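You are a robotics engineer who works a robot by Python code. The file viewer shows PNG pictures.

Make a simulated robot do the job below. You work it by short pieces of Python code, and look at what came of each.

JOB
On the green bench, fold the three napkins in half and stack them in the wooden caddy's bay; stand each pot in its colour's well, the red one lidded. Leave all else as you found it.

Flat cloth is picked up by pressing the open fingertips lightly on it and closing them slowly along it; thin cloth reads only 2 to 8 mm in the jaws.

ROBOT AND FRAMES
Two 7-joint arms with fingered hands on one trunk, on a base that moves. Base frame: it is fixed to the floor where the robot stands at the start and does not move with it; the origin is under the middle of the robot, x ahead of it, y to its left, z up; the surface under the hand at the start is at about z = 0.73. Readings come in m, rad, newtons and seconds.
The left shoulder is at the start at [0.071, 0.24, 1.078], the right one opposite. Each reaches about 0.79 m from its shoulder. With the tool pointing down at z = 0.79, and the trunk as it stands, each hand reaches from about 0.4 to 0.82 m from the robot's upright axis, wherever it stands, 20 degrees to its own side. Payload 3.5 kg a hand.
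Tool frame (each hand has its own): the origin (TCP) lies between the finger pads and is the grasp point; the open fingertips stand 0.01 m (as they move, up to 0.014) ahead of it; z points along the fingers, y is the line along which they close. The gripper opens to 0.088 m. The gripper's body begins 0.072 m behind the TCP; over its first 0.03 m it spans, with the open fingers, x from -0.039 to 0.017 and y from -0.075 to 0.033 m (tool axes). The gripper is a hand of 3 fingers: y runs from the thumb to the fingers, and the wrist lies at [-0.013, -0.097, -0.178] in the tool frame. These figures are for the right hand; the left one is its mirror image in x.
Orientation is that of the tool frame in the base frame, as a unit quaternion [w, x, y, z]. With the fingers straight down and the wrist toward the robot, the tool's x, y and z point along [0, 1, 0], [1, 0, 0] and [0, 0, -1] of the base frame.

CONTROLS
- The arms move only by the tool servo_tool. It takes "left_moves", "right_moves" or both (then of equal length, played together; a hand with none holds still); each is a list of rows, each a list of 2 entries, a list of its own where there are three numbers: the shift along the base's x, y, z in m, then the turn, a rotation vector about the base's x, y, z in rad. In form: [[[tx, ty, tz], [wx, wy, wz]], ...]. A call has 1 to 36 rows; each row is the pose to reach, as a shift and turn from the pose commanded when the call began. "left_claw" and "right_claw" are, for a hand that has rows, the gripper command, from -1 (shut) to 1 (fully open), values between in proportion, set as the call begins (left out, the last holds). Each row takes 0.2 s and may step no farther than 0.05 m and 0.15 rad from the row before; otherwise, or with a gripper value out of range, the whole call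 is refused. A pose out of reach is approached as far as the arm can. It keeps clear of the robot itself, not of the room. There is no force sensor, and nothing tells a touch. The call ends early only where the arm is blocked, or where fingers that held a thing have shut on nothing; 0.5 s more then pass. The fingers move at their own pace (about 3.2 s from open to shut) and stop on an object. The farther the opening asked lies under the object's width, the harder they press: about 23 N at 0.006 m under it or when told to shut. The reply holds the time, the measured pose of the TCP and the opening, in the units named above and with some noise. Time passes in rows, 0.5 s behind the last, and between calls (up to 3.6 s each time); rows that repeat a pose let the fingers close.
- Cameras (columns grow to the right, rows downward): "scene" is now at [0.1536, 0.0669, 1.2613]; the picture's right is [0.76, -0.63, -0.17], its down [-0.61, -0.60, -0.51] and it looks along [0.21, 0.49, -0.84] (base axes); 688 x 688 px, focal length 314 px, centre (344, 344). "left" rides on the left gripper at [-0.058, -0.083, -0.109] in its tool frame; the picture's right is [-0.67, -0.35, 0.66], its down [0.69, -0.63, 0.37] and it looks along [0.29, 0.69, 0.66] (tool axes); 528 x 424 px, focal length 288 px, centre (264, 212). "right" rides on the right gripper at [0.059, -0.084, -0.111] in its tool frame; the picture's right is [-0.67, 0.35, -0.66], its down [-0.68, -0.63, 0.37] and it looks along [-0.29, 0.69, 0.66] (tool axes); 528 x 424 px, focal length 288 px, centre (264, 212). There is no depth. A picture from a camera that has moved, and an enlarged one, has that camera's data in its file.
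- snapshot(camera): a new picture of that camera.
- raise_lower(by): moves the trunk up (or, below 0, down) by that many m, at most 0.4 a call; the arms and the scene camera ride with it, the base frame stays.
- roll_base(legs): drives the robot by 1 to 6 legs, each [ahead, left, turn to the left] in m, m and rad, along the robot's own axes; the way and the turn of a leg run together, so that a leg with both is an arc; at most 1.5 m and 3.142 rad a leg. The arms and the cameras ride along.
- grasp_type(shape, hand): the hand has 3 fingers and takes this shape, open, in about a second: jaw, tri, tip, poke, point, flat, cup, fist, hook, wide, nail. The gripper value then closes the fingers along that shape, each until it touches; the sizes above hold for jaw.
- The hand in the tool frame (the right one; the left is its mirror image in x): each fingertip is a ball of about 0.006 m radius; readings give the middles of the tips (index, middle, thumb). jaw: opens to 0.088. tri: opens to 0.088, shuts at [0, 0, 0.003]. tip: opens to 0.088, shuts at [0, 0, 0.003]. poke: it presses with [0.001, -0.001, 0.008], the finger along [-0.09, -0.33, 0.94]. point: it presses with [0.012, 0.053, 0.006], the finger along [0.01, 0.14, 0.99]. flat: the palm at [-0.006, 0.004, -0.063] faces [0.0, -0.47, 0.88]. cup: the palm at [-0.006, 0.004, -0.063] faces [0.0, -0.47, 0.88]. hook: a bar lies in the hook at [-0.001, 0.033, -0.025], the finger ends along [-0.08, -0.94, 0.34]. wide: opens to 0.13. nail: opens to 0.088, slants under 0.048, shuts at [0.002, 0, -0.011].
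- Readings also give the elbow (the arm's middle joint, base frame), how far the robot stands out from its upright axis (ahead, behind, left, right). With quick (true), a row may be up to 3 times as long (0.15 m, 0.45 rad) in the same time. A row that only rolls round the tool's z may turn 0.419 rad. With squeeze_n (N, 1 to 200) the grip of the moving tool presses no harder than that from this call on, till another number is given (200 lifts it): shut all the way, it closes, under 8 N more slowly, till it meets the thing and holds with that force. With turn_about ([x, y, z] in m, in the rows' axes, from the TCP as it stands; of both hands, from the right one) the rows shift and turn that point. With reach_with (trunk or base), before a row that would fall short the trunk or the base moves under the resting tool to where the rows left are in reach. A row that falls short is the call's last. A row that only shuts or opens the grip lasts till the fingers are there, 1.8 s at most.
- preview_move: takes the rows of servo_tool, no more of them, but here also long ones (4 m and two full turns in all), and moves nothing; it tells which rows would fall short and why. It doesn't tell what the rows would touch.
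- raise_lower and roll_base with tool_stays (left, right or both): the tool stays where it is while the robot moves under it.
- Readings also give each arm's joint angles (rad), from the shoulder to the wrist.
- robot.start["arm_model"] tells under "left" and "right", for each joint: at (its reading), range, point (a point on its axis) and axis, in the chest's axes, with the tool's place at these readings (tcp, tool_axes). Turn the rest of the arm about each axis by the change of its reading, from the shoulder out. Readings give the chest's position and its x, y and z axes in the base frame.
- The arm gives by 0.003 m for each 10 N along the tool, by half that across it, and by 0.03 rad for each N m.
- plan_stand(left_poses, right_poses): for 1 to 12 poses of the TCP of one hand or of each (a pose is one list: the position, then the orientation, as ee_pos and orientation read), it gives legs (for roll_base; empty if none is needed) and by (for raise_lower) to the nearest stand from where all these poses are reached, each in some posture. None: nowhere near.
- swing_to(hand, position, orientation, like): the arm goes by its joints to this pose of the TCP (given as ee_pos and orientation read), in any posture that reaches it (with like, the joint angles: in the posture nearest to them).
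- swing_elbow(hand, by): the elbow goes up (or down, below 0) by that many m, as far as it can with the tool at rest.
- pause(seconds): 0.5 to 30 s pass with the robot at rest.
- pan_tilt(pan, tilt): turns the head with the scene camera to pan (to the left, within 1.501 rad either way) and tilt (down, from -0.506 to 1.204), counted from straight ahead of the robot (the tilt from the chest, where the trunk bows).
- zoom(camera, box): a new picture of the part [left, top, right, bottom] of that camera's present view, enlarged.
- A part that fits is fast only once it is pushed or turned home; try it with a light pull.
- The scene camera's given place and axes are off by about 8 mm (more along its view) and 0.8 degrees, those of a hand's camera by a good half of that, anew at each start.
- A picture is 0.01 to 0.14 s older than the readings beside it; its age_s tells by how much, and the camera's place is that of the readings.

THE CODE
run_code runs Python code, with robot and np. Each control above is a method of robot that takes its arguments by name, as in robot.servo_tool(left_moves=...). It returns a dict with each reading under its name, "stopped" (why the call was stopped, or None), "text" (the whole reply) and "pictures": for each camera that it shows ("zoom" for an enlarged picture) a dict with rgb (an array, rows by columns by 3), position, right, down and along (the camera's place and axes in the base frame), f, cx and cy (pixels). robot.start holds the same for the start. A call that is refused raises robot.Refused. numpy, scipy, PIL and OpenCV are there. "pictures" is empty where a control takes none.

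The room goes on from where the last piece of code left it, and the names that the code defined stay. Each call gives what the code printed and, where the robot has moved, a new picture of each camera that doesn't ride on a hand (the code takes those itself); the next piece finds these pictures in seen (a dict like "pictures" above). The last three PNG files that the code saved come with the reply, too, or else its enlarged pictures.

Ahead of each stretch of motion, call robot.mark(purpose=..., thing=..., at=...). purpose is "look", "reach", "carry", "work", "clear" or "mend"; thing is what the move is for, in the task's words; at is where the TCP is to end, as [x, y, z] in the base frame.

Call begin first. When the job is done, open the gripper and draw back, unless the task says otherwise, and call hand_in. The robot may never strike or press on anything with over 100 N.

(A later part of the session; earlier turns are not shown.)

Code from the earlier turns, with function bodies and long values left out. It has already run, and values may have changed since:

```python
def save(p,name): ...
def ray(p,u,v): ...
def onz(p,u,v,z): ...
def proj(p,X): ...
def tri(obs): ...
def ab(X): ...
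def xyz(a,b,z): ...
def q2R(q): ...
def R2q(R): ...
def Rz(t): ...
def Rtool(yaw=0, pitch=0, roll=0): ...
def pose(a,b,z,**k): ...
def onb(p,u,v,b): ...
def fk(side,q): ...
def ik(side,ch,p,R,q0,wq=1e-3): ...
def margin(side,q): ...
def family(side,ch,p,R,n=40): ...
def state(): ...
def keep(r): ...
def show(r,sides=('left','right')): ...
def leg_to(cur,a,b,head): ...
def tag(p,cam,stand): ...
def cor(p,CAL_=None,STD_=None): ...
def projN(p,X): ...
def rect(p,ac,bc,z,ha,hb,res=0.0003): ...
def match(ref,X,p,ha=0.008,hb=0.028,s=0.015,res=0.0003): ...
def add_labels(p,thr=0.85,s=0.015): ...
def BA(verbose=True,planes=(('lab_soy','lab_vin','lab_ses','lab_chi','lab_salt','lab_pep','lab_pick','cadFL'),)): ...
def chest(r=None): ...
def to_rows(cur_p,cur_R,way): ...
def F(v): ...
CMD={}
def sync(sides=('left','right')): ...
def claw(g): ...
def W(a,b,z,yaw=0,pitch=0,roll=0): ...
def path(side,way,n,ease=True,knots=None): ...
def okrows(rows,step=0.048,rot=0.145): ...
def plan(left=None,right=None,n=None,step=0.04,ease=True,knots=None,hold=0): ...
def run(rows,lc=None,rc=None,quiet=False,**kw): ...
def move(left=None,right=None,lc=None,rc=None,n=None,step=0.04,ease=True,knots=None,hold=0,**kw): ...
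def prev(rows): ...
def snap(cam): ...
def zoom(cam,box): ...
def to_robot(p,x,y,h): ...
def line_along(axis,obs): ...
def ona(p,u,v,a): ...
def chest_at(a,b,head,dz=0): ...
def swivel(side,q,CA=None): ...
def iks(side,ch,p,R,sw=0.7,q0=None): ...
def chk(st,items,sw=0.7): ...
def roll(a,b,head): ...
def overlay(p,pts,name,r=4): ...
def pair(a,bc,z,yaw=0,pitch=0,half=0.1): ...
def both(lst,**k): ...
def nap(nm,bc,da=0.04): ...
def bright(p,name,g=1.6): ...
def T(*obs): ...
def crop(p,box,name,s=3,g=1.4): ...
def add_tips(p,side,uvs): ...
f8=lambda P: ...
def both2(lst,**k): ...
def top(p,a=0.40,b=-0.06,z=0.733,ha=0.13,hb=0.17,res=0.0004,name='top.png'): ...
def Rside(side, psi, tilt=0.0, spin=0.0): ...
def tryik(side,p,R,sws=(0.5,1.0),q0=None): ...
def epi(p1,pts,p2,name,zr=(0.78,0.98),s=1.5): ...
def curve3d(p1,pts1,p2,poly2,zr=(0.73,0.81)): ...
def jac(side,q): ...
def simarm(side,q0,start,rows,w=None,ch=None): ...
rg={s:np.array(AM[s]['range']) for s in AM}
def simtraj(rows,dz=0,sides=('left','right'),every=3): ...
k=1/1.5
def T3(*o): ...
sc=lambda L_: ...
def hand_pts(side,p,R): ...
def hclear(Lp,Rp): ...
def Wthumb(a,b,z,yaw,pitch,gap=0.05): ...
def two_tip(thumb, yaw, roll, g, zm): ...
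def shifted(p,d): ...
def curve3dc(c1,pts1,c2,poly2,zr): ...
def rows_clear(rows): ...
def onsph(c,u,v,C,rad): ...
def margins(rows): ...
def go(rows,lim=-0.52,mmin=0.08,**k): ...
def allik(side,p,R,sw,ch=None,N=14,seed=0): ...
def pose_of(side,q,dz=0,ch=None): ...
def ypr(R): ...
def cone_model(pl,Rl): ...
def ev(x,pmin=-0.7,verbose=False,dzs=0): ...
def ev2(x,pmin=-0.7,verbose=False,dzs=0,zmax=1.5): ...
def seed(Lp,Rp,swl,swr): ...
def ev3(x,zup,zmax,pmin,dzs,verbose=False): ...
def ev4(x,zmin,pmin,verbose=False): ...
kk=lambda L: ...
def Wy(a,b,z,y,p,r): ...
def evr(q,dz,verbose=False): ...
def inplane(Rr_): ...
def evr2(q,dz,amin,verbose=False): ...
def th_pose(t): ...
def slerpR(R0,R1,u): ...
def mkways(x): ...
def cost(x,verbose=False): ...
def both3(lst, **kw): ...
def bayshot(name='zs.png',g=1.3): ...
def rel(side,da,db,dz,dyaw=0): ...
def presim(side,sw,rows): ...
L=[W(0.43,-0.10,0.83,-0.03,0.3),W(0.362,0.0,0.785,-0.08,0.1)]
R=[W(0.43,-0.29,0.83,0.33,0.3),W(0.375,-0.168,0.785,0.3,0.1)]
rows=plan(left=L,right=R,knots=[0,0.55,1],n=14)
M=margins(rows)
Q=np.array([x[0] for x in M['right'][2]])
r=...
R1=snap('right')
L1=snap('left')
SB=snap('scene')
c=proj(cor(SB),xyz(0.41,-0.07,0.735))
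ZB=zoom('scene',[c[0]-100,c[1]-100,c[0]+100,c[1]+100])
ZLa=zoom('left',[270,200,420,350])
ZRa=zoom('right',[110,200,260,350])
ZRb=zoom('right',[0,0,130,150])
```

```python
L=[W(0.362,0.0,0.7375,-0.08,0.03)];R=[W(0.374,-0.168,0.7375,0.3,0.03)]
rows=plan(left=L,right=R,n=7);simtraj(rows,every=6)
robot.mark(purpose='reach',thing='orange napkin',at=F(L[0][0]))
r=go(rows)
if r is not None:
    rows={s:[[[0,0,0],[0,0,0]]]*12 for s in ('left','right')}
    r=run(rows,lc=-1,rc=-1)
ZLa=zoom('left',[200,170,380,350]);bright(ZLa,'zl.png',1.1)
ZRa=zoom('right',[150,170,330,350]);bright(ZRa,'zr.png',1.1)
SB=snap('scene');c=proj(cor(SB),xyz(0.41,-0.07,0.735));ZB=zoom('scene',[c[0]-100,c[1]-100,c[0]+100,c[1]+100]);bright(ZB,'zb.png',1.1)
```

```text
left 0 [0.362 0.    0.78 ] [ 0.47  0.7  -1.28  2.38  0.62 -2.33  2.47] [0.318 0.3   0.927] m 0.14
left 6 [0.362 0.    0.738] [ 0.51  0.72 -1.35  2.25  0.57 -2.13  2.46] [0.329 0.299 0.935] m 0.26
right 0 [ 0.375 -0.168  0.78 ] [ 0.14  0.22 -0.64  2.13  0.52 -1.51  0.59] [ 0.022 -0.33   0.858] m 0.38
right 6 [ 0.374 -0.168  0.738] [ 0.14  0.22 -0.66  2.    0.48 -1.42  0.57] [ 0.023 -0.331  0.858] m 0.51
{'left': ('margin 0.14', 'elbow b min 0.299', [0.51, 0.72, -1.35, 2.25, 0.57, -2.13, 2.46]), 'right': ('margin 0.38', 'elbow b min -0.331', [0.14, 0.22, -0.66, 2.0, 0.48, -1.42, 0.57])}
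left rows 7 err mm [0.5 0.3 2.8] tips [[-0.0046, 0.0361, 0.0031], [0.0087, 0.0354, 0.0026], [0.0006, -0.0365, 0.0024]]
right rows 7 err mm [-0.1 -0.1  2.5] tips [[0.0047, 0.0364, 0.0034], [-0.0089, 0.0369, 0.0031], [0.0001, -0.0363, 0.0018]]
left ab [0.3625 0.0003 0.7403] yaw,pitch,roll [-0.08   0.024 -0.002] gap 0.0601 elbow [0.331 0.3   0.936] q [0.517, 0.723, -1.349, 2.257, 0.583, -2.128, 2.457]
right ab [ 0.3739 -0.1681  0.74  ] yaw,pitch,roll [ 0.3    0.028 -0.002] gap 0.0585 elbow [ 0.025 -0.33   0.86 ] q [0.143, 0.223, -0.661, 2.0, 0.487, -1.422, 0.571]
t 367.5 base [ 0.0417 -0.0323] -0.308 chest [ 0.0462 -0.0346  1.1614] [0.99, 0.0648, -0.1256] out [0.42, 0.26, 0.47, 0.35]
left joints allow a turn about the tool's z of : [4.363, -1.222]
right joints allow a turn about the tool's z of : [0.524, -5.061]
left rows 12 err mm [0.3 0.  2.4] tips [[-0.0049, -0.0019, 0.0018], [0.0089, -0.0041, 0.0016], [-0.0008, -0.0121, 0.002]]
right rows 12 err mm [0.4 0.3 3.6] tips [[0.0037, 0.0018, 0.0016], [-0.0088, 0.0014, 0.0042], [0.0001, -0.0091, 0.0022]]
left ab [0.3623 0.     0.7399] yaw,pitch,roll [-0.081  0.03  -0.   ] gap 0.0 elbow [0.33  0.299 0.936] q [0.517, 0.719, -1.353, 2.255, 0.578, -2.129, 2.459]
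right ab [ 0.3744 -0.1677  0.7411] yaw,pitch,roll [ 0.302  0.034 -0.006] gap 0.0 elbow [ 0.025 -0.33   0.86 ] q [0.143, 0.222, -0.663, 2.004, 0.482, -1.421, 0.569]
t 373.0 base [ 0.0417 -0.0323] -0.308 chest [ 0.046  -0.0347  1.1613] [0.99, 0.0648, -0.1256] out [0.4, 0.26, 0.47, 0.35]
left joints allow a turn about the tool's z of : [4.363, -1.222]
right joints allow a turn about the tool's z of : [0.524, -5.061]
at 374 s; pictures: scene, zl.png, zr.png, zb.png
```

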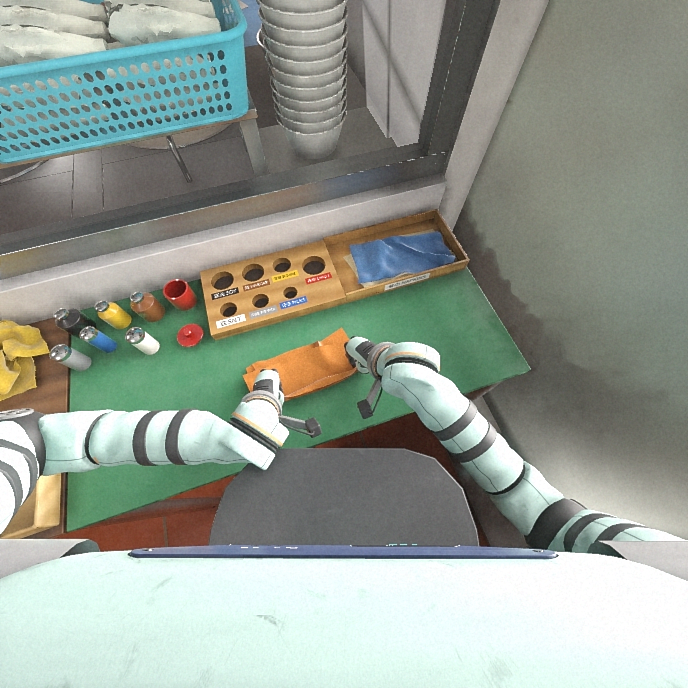

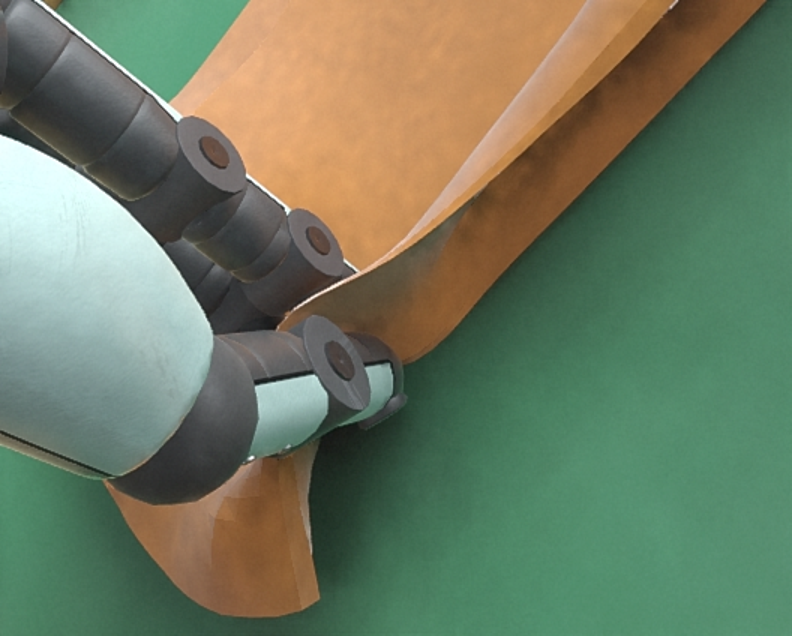

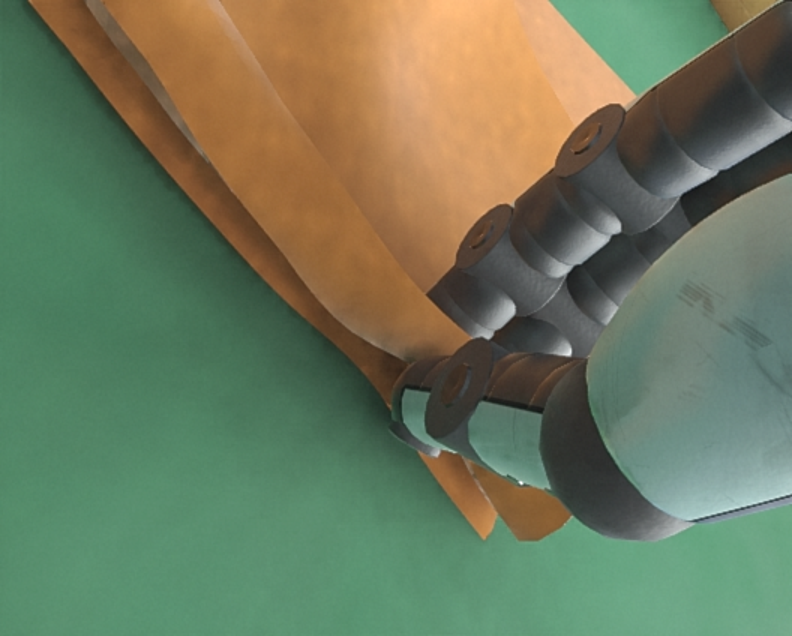

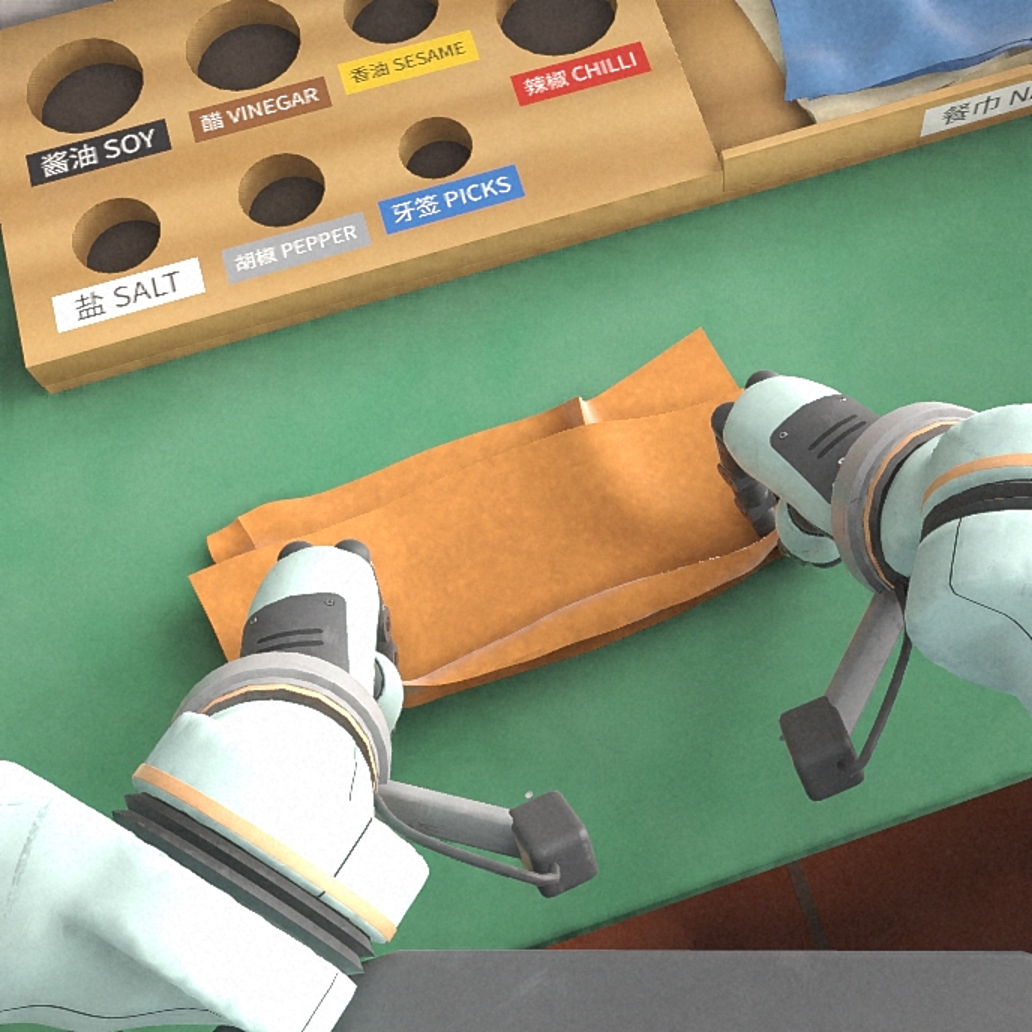

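```python
rows=plan(left=[rel('left',0.004,0,0.035)],right=[rel('right',0.004,0,0.035)],n=6)
robot.mark(purpose='carry',thing='orange napkin',at=F(CMD['left'][0]+xyz(0.004,0,0.035)))
r=go(rows)
L1=snap('left');R1=snap('right');bright(L1,'l.png',1.2);bright(R1,'r.png',1.2)
SB=snap('scene');c=proj(cor(SB),xyz(0.41,-0.07,0.735));ZB=zoom('scene',[c[0]-100,c[1]-100,c[0]+100,c[1]+100]);bright(ZB,'zb.png',1.1)
```

```text
{'left': ('margin 0.16', 'elbow b min 0.299', [0.5, 0.72, -1.26, 2.35, 0.7, -2.27, 2.46]), 'right': ('margin 0.43', 'elbow b min -0.329', [0.17, 0.18, -0.62, 2.08, 0.57, -1.59, 0.61])}
left rows 6 err mm [0.4 0.6 0.1] tips [[-0.0049, -0.0019, 0.0018], [0.0089, -0.0041, 0.0016], [-0.0013, -0.0106, 0.0019]]
right rows 6 err mm [-0.1  0.5  0.7] tips [[0.0058, 0.0025, 0.0019], [-0.0106, -0.0023, 0.0029], [-0.0001, -0.0078, 0.0022]]
left ab [0.3664 0.0006 0.7726] yaw,pitch,roll [-0.081  0.027  0.   ] gap 0.0 elbow [0.329 0.301 0.935] q [0.501, 0.723, -1.265, 2.351, 0.686, -2.258, 2.456]
right ab [ 0.3779 -0.1675  0.7732] yaw,pitch,roll [ 0.3    0.029 -0.004] gap 0.0 elbow [ 0.041 -0.338  0.862] q [0.199, 0.234, -0.665, 2.084, 0.565, -1.569, 0.665]
t 375.4 base [ 0.0417 -0.0323] -0.308 chest [ 0.0472 -0.0348  1.1611] [0.9898, 0.0647, -0.1268] out [0.4, 0.26, 0.47, 0.36]
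left joints allow a turn about the tool's z of : [4.189, -1.047]
right joints allow a turn about the tool's z of : [0.698, -5.061]
at 376 s; pictures: scene, l.png, r.png, zb.png
```

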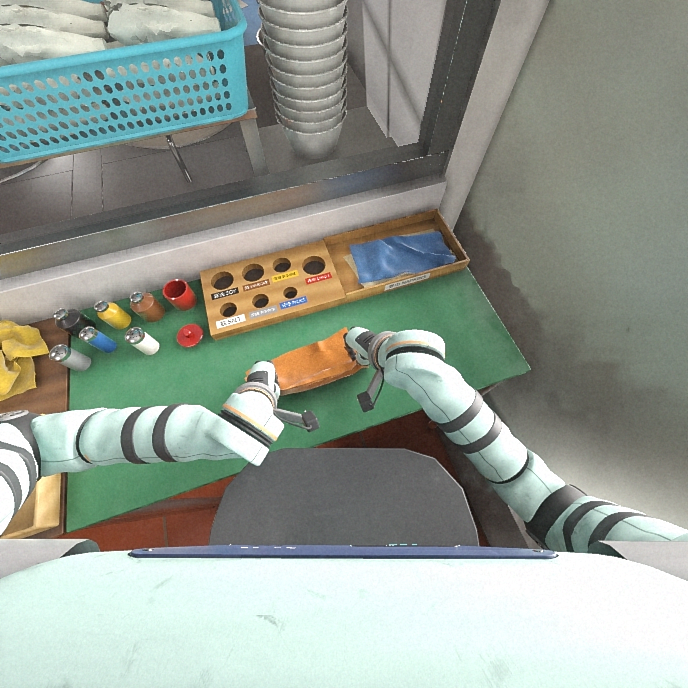

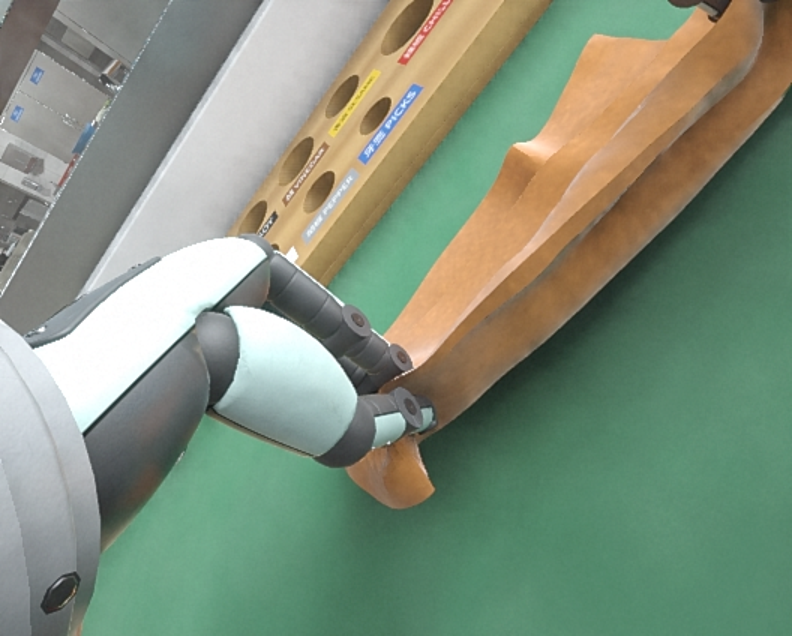

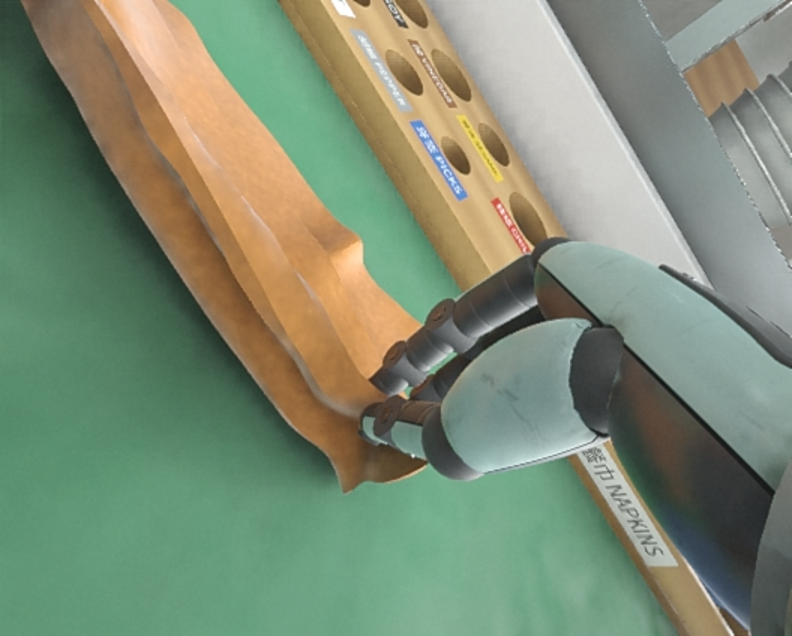

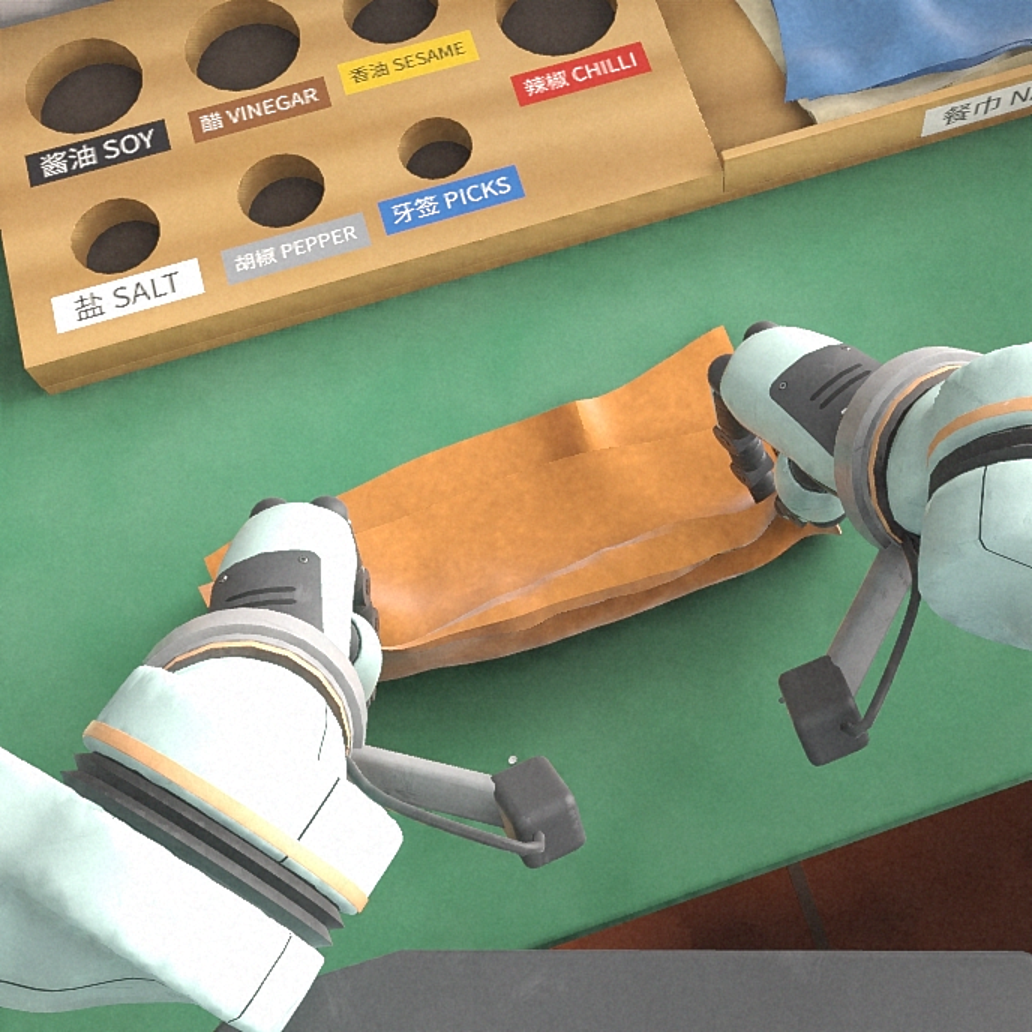

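```python
for pm,ym in ((0.0,0.15),(-0.15,0.1),(0.2,0.3)):
    L=[W(0.40,-0.03,0.87,-0.08,0.05),W(0.50,-0.22,0.92,-0.1,0.2),W(0.60,-0.28,0.92,-0.15,0.5)]
    R=[W(0.408,-0.198,0.875,0.25,pm*0.5),W(0.50,-0.388,0.935,ym,pm),W(0.60,-0.448,0.94,0.25,0.5)]
    rows=plan(left=L,right=R,knots=[0,0.25,0.7,1],n=20);print('==',pm,ym,len(rows['left']),min(c for c,d in rows_clear(rows)),max(d for c,d in rows_clear(rows)));simtraj(rows,every=4,sides=('left','right') if pm==0 else ('right',))
```

```text
== 0.0 0.15 20 0.04 0.169
left 0 [ 0.369 -0.001  0.785] [ 0.5   0.72 -1.22  2.38  0.74 -2.31  2.46] [0.327 0.299 0.935] m 0.13
left 4 [ 0.391 -0.021  0.857] [ 0.46  0.53 -0.92  2.46  1.08 -2.74  2.46] [0.311 0.257 0.907] m 0.05
left 8 [ 0.434 -0.101  0.9  ] [ 0.62  0.23 -0.79  2.22  1.17 -2.93  2.43] [0.326 0.155 0.904] m -0.07
left 12 [ 0.496 -0.217  0.92 ] [ 1.09  0.2  -0.98  1.74  1.01 -2.42  2.33] [0.407 0.082 0.998] m 0.44
left 16 [ 0.564 -0.263  0.92 ] [ 1.28  0.2  -1.16  1.44  0.75 -1.97  2.18] [0.425 0.057 1.047] m 0.6
left 19 [ 0.6  -0.28  0.92] [ 1.35  0.18 -1.26  1.28  0.61 -1.78  2.16] [0.426 0.044 1.061] m 0.58
right 0 [ 0.38  -0.169  0.786] [ 0.21  0.21 -0.64  2.11  0.61 -1.65  0.69] [ 0.047 -0.334  0.862] m 0.4
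right 4 [ 0.4   -0.189  0.861] [ 0.34  0.09 -0.47  2.2   0.85 -2.07  0.81] [ 0.095 -0.311  0.868] m 0.32
right 8 [ 0.438 -0.27   0.91 ] [ 0.51  0.11 -0.18  2.14  1.11 -2.27  0.82] [ 0.143 -0.332  0.888] m 0.38
right 12 [ 0.496 -0.385  0.935] [ 0.69  0.26  0.07  1.83  1.22 -2.16  0.6 ] [ 0.183 -0.388  0.929] m 0.67
right 16 [ 0.564 -0.431  0.939] [ 0.74  0.29  0.17  1.58  1.11 -1.64  0.12] [ 0.192 -0.4    0.941] m 0.69
right 19 [ 0.6   -0.448  0.94 ] [ 0.75  0.27  0.25  1.42  1.17 -1.31 -0.26] [ 0.194 -0.396  0.94 ] m 0.68
== -0.15 0.1 20 0.042 0.169
right 0 [ 0.38  -0.169  0.786] [ 0.22  0.21 -0.64  2.11  0.61 -1.66  0.69] [ 0.048 -0.333  0.862] m 0.41
right 4 [ 0.4   -0.189  0.861] [ 0.37  0.04 -0.45  2.16  0.91 -2.19  0.84] [ 0.106 -0.299  0.87 ] m 0.35
right 8 [ 0.438 -0.27   0.91 ] [ 0.57 -0.   -0.12  2.06  1.19 -2.54  0.93] [ 0.165 -0.302  0.895] m 0.32
right 12 [ 0.496 -0.385  0.935] [ 0.79  0.18  0.12  1.73  1.24 -2.43  0.75] [ 0.212 -0.365  0.941] m 0.43
right 16 [ 0.564 -0.431  0.939] [ 0.78  0.27  0.19  1.55  1.08 -1.75  0.18] [ 0.205 -0.393  0.947] m 0.67
right 19 [ 0.6   -0.448  0.94 ] [ 0.75  0.25  0.29  1.42  1.15 -1.34 -0.27] [ 0.197 -0.39   0.94 ] m 0.65
== 0.2 0.3 20 0.045 0.169
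right 0 [ 0.38  -0.169  0.786] [ 0.21  0.22 -0.65  2.11  0.59 -1.62  0.68] [ 0.044 -0.335  0.862] m 0.4
right 4 [ 0.4   -0.189  0.861] [ 0.3   0.15 -0.51  2.23  0.76 -1.91  0.76] [ 0.08  -0.324  0.865] m 0.28
right 8 [ 0.438 -0.27   0.91 ] [ 0.44  0.24 -0.22  2.19  1.06 -1.96  0.67] [ 0.115 -0.367  0.886] m 0.32
right 12 [ 0.496 -0.385  0.935] [ 0.59  0.39  0.04  1.88  1.28 -1.8   0.33] [ 0.144 -0.419  0.921] m 0.63
right 16 [ 0.564 -0.431  0.939] [ 0.69  0.35  0.15  1.58  1.21 -1.48 -0.02] [ 0.174 -0.414  0.936] m 0.75
right 19 [ 0.6   -0.448  0.94 ] [ 0.74  0.32  0.2   1.42  1.19 -1.27 -0.24] [ 0.188 -0.407  0.942] m 0.72
at 376 s; pictures: none, as the robot has not moved
```

```python
L=[W(0.395,-0.005,0.815,-0.12,0.12),W(0.445,-0.04,0.885,-0.2,0.28),W(0.52,-0.21,0.92,-0.2,0.38),W(0.60,-0.28,0.92,-0.15,0.5)]
R=[W(0.405,-0.173,0.817,0.3,0.12),W(0.452,-0.208,0.893,0.3,0.25),W(0.52,-0.378,0.935,0.27,0.3),W(0.60,-0.448,0.94,0.25,0.5)]
rows=plan(left=L,right=R,knots=[0,0.13,0.35,0.75,1],n=22);print(len(rows['left']),min(c for c,d in rows_clear(rows)),max(d for c,d in rows_clear(rows)));simtraj(rows,every=3)
```

```text
22 0.049 0.169
left 0 [ 0.371 -0.     0.78 ] [ 0.51  0.73 -1.25  2.37  0.69 -2.27  2.45] [0.33  0.302 0.938] m 0.15
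left 3 [ 0.395 -0.005  0.815] [ 0.56  0.75 -1.2   2.42  0.73 -2.32  2.42] [0.344 0.3   0.949] m 0.09
left 6 [ 0.428 -0.025  0.867] [ 0.66  0.74 -1.13  2.46  0.78 -2.37  2.35] [0.37  0.284 0.964] m 0.05
left 9 [ 0.464 -0.069  0.898] [ 0.79  0.65 -1.08  2.35  0.82 -2.37  2.3 ] [0.395 0.243 0.973] m 0.17
left 12 [ 0.491 -0.153  0.915] [ 0.97  0.44 -1.08  2.07  0.83 -2.34  2.27] [0.414 0.161 0.985] m 0.45
left 15 [ 0.527 -0.218  0.92 ] [ 1.14  0.32 -1.14  1.77  0.75 -2.13  2.21] [0.427 0.106 1.018] m 0.72
left 18 [ 0.568 -0.258  0.92 ] [ 1.26  0.24 -1.2   1.49  0.66 -1.93  2.17] [0.429 0.07  1.043] m 0.64
left 21 [ 0.6  -0.28  0.92] [ 1.34  0.18 -1.24  1.28  0.59 -1.78  2.14] [0.425 0.044 1.058] m 0.58
right 0 [ 0.383 -0.168  0.781] [ 0.21  0.23 -0.65  2.09  0.58 -1.58  0.67] [ 0.044 -0.338  0.862] m 0.42
right 3 [ 0.405 -0.173  0.817] [ 0.27  0.22 -0.6   2.13  0.62 -1.61  0.67] [ 0.063 -0.34   0.865] m 0.38
right 6 [ 0.436 -0.193  0.873] [ 0.36  0.23 -0.5   2.18  0.73 -1.65  0.66] [ 0.093 -0.352  0.874] m 0.34
right 9 [ 0.469 -0.237  0.907] [ 0.47  0.29 -0.36  2.13  0.89 -1.64  0.61] [ 0.119 -0.378  0.891] m 0.38
right 12 [ 0.493 -0.321  0.927] [ 0.53  0.43 -0.18  2.02  1.09 -1.57  0.47] [ 0.125 -0.423  0.915] m 0.5
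right 15 [ 0.527 -0.386  0.936] [ 0.6   0.49 -0.07  1.81  1.2  -1.46  0.27] [ 0.139 -0.444  0.935] m 0.7
right 18 [ 0.568 -0.426  0.939] [ 0.66  0.48 -0.01  1.6   1.22 -1.28  0.03] [ 0.157 -0.444  0.945] m 0.88
right 21 [ 0.6   -0.448  0.94 ] [ 0.72  0.46  0.03  1.42  1.25 -1.13 -0.18] [ 0.174 -0.439  0.953] m 0.86
at 376 s; pictures: none, as the robot has not moved
```

```python
L=[W(0.40,-0.012,0.812,-0.12,0.1),W(0.455,-0.075,0.88,-0.18,0.26),W(0.53,-0.22,0.918,-0.2,0.38),W(0.61,-0.28,0.92,-0.15,0.5)]
R=[W(0.41,-0.18,0.815,0.3,0.1),W(0.462,-0.243,0.889,0.3,0.23),W(0.53,-0.388,0.932,0.27,0.32),W(0.61,-0.448,0.935,0.25,0.5)]
rows=plan(left=L,right=R,knots=[0,0.14,0.4,0.77,1],n=22)
M=margins(rows);Q=np.array([x[0] for x in M['right'][2]]);print(np.round(Q[:,1].min(),2))
robot.mark(purpose='carry',thing='orange napkin',at=F(L[-1][0]))
r=go(rows,mmin=0.08)
if r is not None:
    r=keep(robot.pan_tilt(pan=-1.0,tilt=1.0))
    ZS=bayshot();R1=snap('right');bright(R1,'r.png',1.2);L1=snap('left');bright(L1,'l.png',1.2)
```

```text
0.22
{'left': ('margin 0.12', 'elbow b min 0.044', [1.35, 0.18, -1.24, 1.25, 0.58, -1.73, 2.12]), 'right': ('margin 0.38', 'elbow b min -0.447', [0.75, 0.46, 0.01, 1.36, 1.25, -1.09, -0.21])}
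left rows 22 err mm [ 0.2  0.3 -0.2] tips [[-0.0047, -0.0026, 0.0015], [0.0089, -0.0041, 0.0016], [-0.0013, -0.0106, 0.0019]]
right rows 22 err mm [ 0.4  0.2 -0.6] tips [[0.0056, 0.0011, 0.002], [-0.0106, -0.0023, 0.0029], [-0.0001, -0.0078, 0.0022]]
left ab [ 0.6102 -0.2797  0.9198] yaw,pitch,roll [-0.153  0.499  0.   ] gap 0.0 elbow [0.428 0.046 1.059] q [1.34, 0.183, -1.232, 1.264, 0.578, -1.751, 2.119]
right ab [ 0.6104 -0.4478  0.9344] yaw,pitch,roll [ 0.249  0.502 -0.004] gap 0.0 elbow [ 0.178 -0.442  0.958] q [0.737, 0.475, -0.014, 1.386, 1.25, -1.072, -0.19]
t 381.1 base [ 0.0417 -0.0323] -0.308 chest [ 0.0491 -0.0373  1.1608] [0.9895, 0.0649, -0.1291] out [0.7, 0.26, 0.3, 0.41]
left joints allow a turn about the tool's z of : [1.396, -0.873]
right joints allow a turn about the tool's z of : [1.745, -1.222]
at 383 s; pictures: scene, zs.png, r.png, l.png
```

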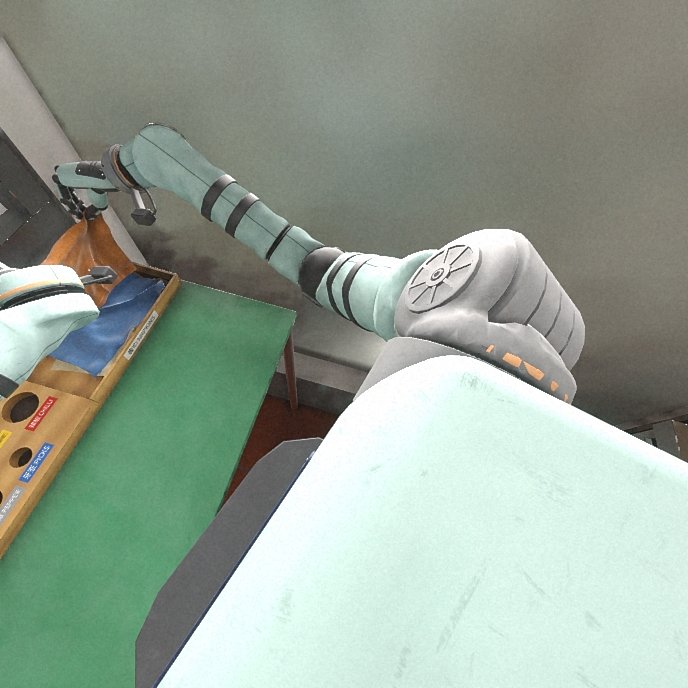

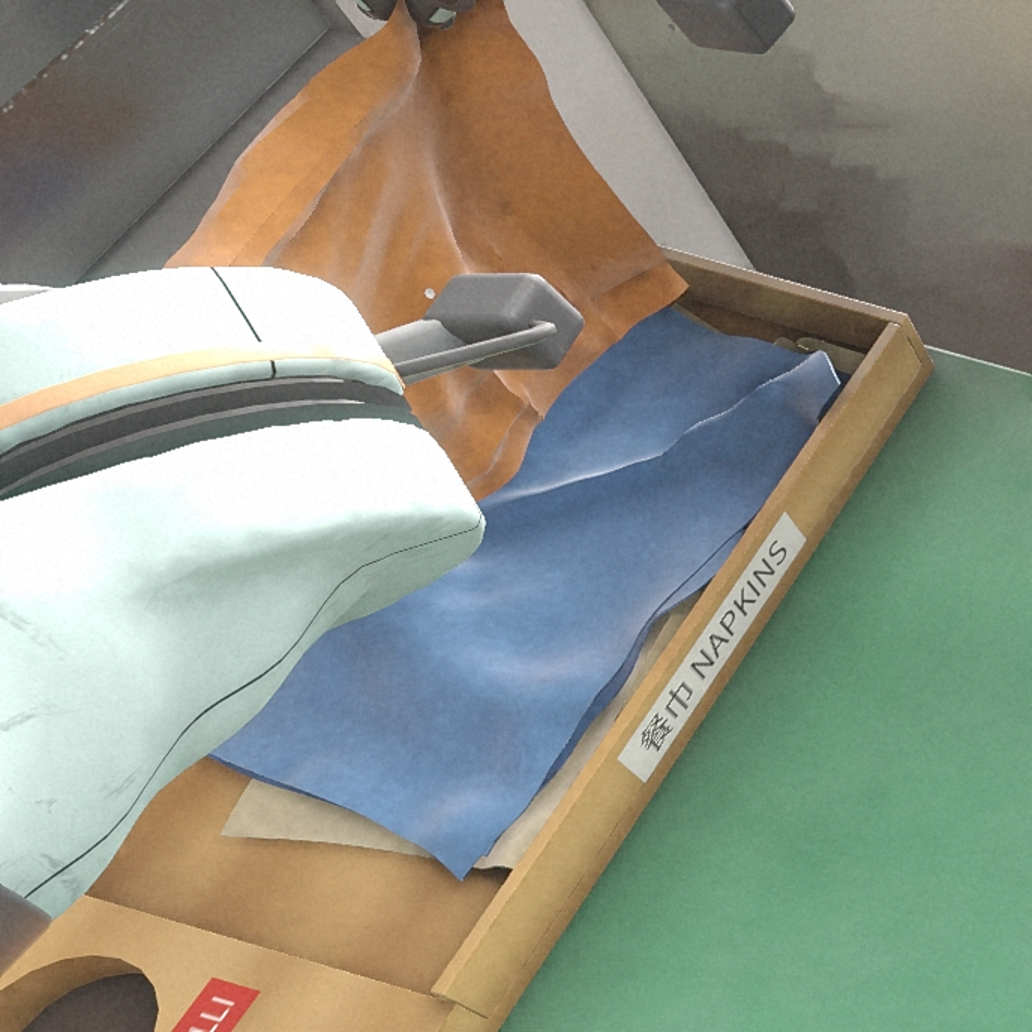

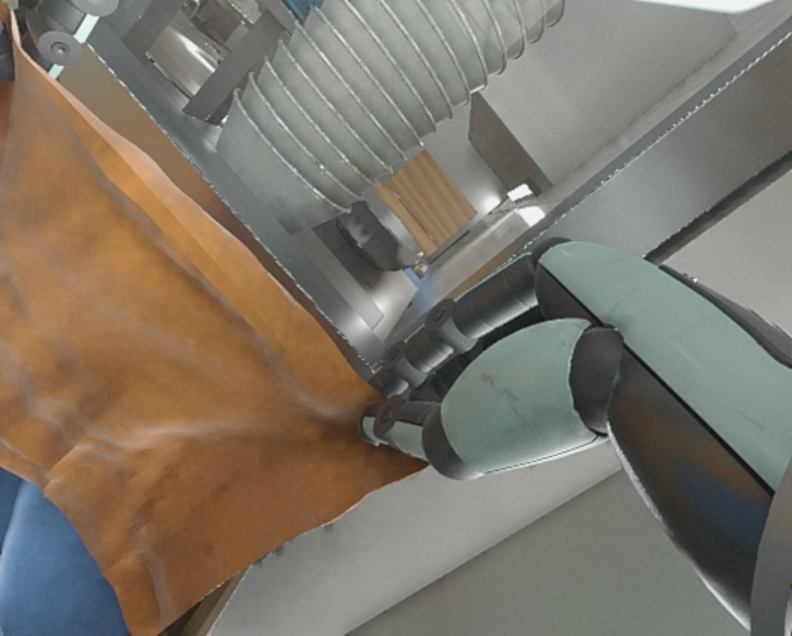

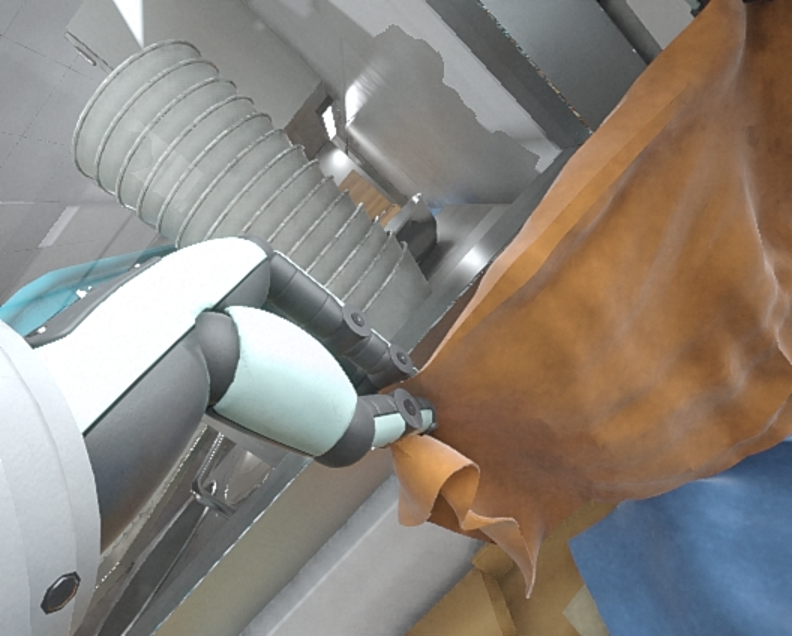

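```python
print('right corner');T3((ZS,689,289),(R1,145,643))
print('kink');T3((ZS,543,417),(R1,45,493))
print('hem');curve3d(L1,kk([(620,505),(660,495),(700,480),(750,455),(790,432)]),R1,kk([(-150,380),(-50,430),(0,465),(45,493),(80,530),(110,585)]),zr=(0.76,0.86))
for z in (0.78,0.79,0.80,0.81): print('left corner',np.round(ab(onz(cor(L1),528*k,598*k,z)),3),'top left?',np.round(ab(onz(cor(L1),402*k,524*k,z+0.08)),3))
ZLa=zoom('left',[230,250,400,420]);bright(ZLa,'zl.png',1.3)
ZRa=zoom('right',[0,0,130,130]);bright(ZRa,'zr.png',1.3)
```

```text
right corner
[ 0.6034 -0.4646  0.7798] 0.2
kink
[ 0.6078 -0.3886  0.79  ] 0.6
hem
(413, 337) [ 0.655  -0.2927  0.76  ] 64.1
(440, 330) [ 0.6437 -0.3121  0.76  ] 44.3
(467, 320) [ 0.6356 -0.3313  0.76  ] 28.2
(500, 303) [ 0.6286 -0.3554  0.76  ] 11.8
(527, 288) [ 0.6142 -0.3709  0.774 ] 0.0
left corner [ 0.633 -0.228  0.78 ] top left? [ 0.638 -0.219  0.86 ]
left corner [ 0.624 -0.233  0.79 ] top left? [ 0.623 -0.228  0.87 ]
left corner [ 0.616 -0.237  0.8  ] top left? [ 0.608 -0.237  0.88 ]
left corner [ 0.607 -0.242  0.81 ] top left? [ 0.593 -0.246  0.89 ]
at 383 s; pictures: zl.png, zr.png
```

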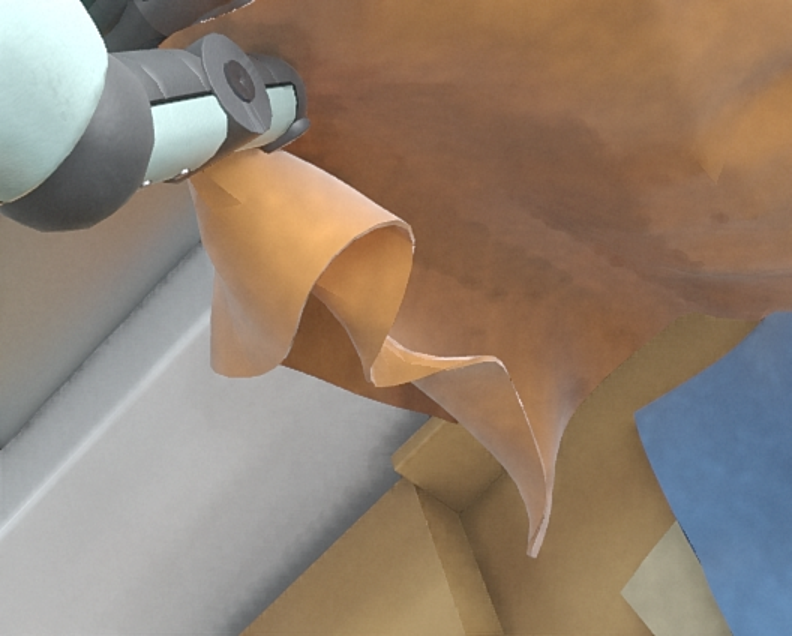

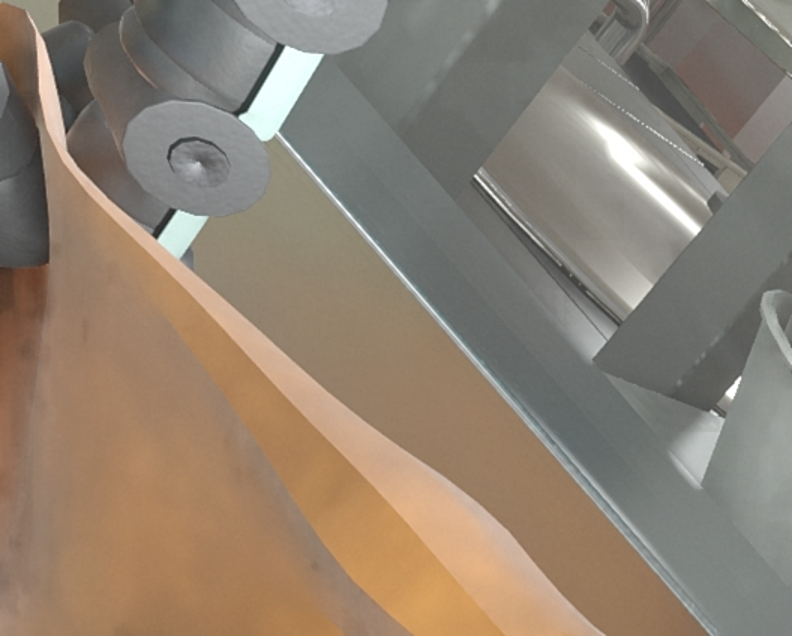

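```python
def LR(lst):
    L=[W(al,-0.279,zl,yl,p) for al,zl,ar,zr,p,yl,yr in lst];R=[W(ar,-0.446,zr,yr,p) for al,zl,ar,zr,p,yl,yr in lst];return L,R
def planLR(lst,**kw):
    L,R=LR(lst);mid=[(CMD['left'][0]+CMD['right'][0])/2]+[(l[0]+r[0])/2 for l,r in zip(L,R)]
    d=np.linalg.norm(np.diff(mid,axis=0),axis=1)+1e-4
    return plan(left=L,right=R,knots=np.r_[0,np.cumsum(d)]/d.sum(),**kw)
lst=[(0.665,0.908,0.665,0.928,0.5,-0.22,0.22),(0.692,0.888,0.692,0.912,0.5,-0.25,0.2),(0.686,0.873,0.686,0.897,0.5,-0.25,0.2),(0.655,0.862,0.655,0.886,0.5,-0.22,0.22),(0.622,0.838,0.622,0.862,0.5,-0.2,0.25)]
rows=planLR(lst,n=22);simtraj(rows,every=4);print(max(d for c,d in rows_clear(rows)))
robot.mark(purpose='carry',thing='orange napkin',at=F(xyz(0.622,-0.279,0.838)))
r=go(rows)
ZS=bayshot();R1=snap('right');bright(R1,'r.png',1.3);L1=snap('left');bright(L1,'l.png',1.3)
```

```text
left 0 [ 0.615 -0.28   0.92 ] [ 1.35  0.19 -1.24  1.25  0.58 -1.72  2.11] [0.429 0.044 1.061] m 0.59
left 4 [ 0.642 -0.279  0.916] [ 1.38  0.21 -1.27  1.17  0.55 -1.55  2.04] [0.434 0.046 1.071] m 0.61
left 8 [ 0.678 -0.279  0.902] [ 1.41  0.21 -1.33  1.    0.5  -1.31  1.95] [0.434 0.041 1.078] m 0.61
left 12 [ 0.683 -0.279  0.871] [ 1.38  0.16 -1.37  0.9   0.43 -1.2   1.97] [0.426 0.034 1.066] m 0.56
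left 16 [ 0.647 -0.279  0.857] [ 1.32  0.15 -1.36  1.02  0.43 -1.38  2.07] [0.421 0.039 1.049] m 0.56
left 20 [ 0.625 -0.279  0.841] [ 1.28  0.13 -1.36  1.05  0.41 -1.46  2.12] [0.414 0.039 1.036] m 0.53
left 21 [ 0.622 -0.279  0.838] [ 1.27  0.13 -1.36  1.06  0.4  -1.46  2.13] [0.412 0.038 1.033] m 0.53
right 0 [ 0.615 -0.448  0.935] [ 0.75  0.47 -0.02  1.36  1.25 -1.07 -0.19] [ 0.183 -0.444  0.96 ] m 0.87
right 4 [ 0.642 -0.447  0.933] [ 0.84  0.44 -0.03  1.22  1.22 -1.02 -0.25] [ 0.206 -0.436  0.973] m 0.84
right 8 [ 0.678 -0.446  0.924] [ 0.96  0.39 -0.04  0.99  1.2  -0.91 -0.37] [ 0.237 -0.422  0.995] m 0.79
right 12 [ 0.683 -0.446  0.895] [ 0.96  0.36 -0.03  0.89  1.22 -0.83 -0.49] [ 0.24  -0.414  0.992] m 0.76
right 16 [ 0.647 -0.446  0.881] [ 0.81  0.39 -0.03  1.1   1.24 -0.89 -0.43] [ 0.205 -0.423  0.962] m 0.79
right 20 [ 0.625 -0.446  0.865] [ 0.74  0.4  -0.02  1.17  1.27 -0.9  -0.45] [ 0.185 -0.425  0.947] m 0.8
right 21 [ 0.622 -0.446  0.862] [ 0.72  0.4  -0.02  1.18  1.28 -0.9  -0.46] [ 0.182 -0.425  0.945] m 0.8
0.169
{'left': ('margin 0.53', 'elbow b min 0.033', [1.27, 0.13, -1.36, 1.06, 0.4, -1.46, 2.13]), 'right': ('margin 0.76', 'elbow b min -0.444', [0.72, 0.4, -0.02, 1.18, 1.28, -0.9, -0.46])}
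left rows 22 err mm [-0.  -0.1 -0.2] tips [[-0.0047, -0.0026, 0.0015], [0.0089, -0.0041, 0.0016], [-0.0013, -0.0106, 0.0019]]
right rows 22 err mm [-0.   0.4 -0.1] tips [[0.0056, 0.0011, 0.002], [-0.0106, -0.0023, 0.0029], [-0.0001, -0.0078, 0.0022]]
left ab [ 0.622  -0.2791  0.8378] yaw,pitch,roll [-0.206  0.497 -0.001] gap 0.0 elbow [0.412 0.042 1.033] q [1.269, 0.129, -1.363, 1.054, 0.394, -1.456, 2.124]
right ab [ 0.622  -0.4456  0.8619] yaw,pitch,roll [0.244 0.501 0.003] gap 0.0 elbow [ 0.182 -0.42   0.945] q [0.721, 0.387, -0.009, 1.178, 1.272, -0.906, -0.469]
t 387.7 base [ 0.0417 -0.0323] -0.308 chest [ 0.0487 -0.0373  1.1615] [0.9896, 0.0649, -0.1283] out [0.71, 0.26, 0.3, 0.39]
left joints allow a turn about the tool's z of : [2.094, -0.698]
right joints allow a turn about the tool's z of : [2.618, -0.873]
at 388 s; pictures: scene, zs.png, r.png, l.png
```

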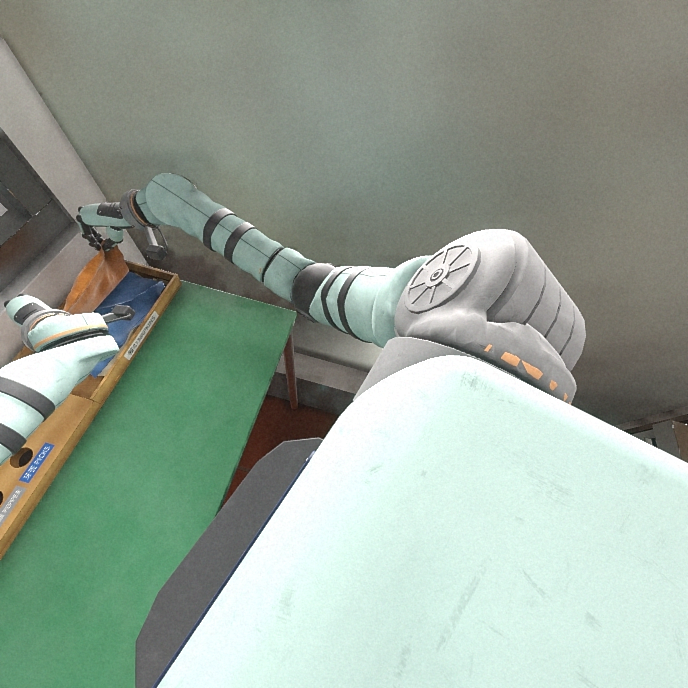

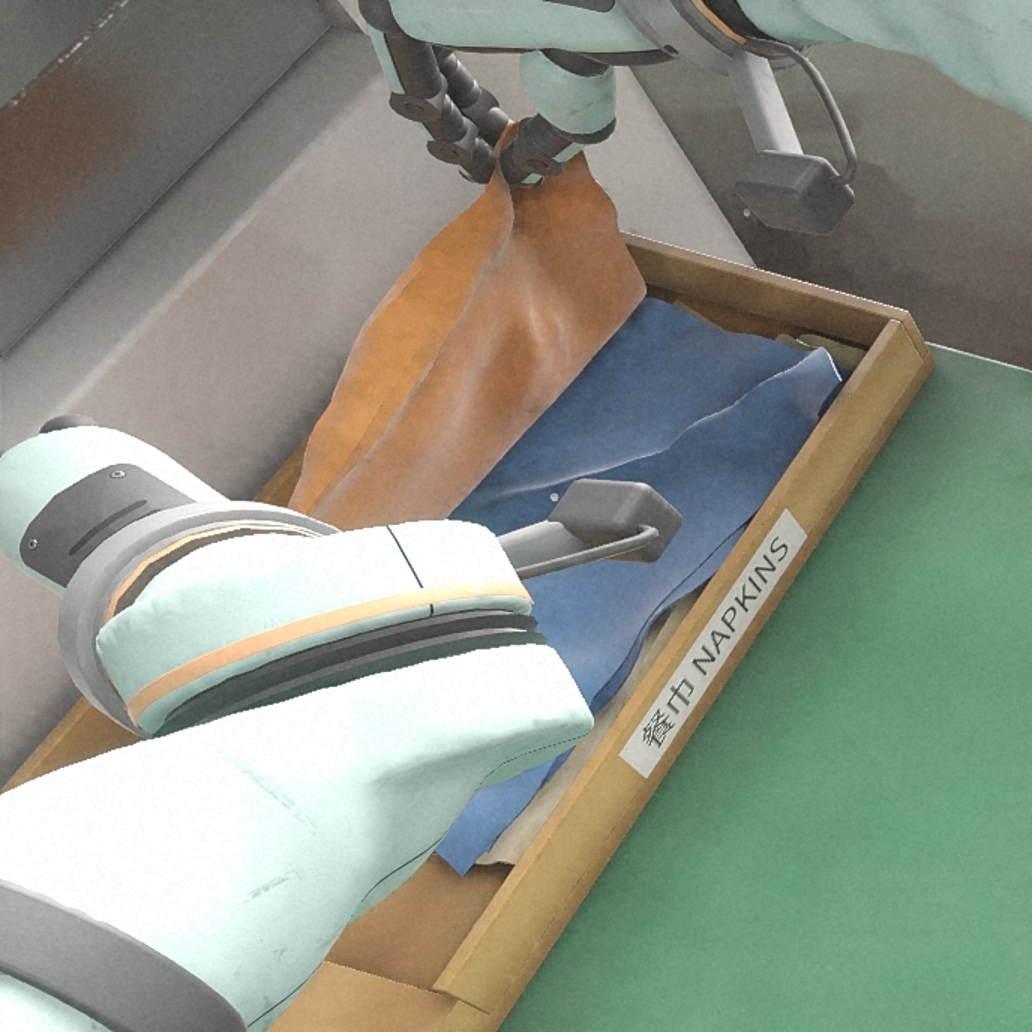

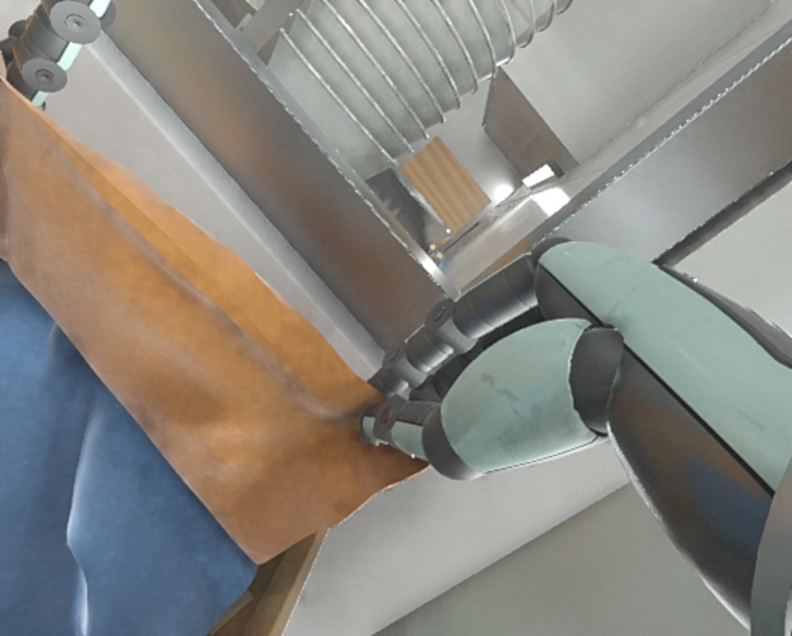

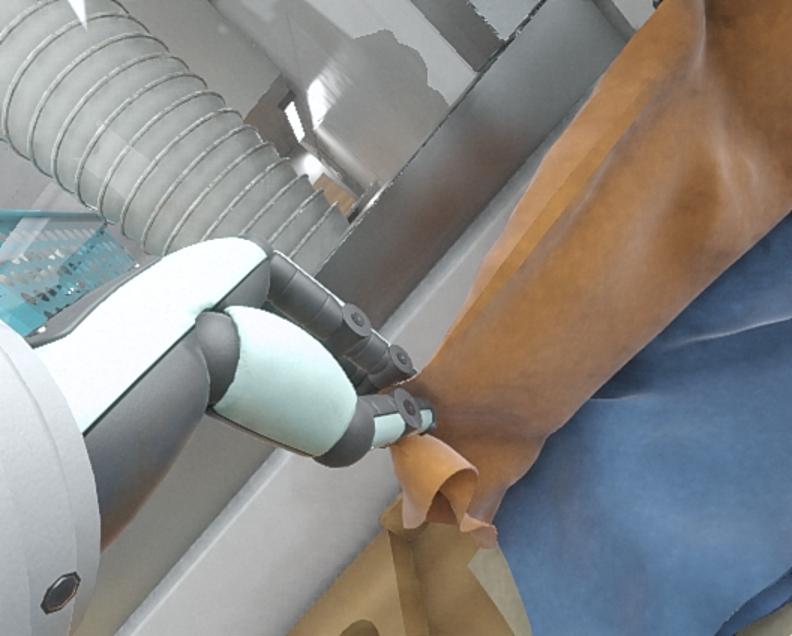

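```python
print('bend right');T3((ZS,647,292),(R1,258,565))
print('edge');T3((ZS,618,225),(R1,330,527));T3((ZS,610,197),(R1,378,490))
curve3d(ZS,kk([(600,348),(550,405),(500,463),(450,517)]),R1,kk([(258,565),(200,497),(140,425),(80,350),(10,265)]),zr=(0.74,0.83))
print('left');T3((L1,548,436),(R1,8,262))
```

```text
bend right
[ 0.6374 -0.4701  0.7556] 0.7
edge
[ 0.6221 -0.468   0.8065] 4.2
[ 0.5887 -0.4524  0.8522] 10.3
(400, 232) [ 0.6493 -0.4458  0.7435] 0.1
(367, 270) [ 0.6492 -0.414   0.745 ] 0.1
(333, 309) [ 0.6149 -0.3673  0.784 ] 0.0
(300, 345) [ 0.6226 -0.3442  0.7775] 0.1
left
[ 0.6385 -0.2998  0.7641] 0.3
at 388 s; pictures: none, as the robot has not moved
```

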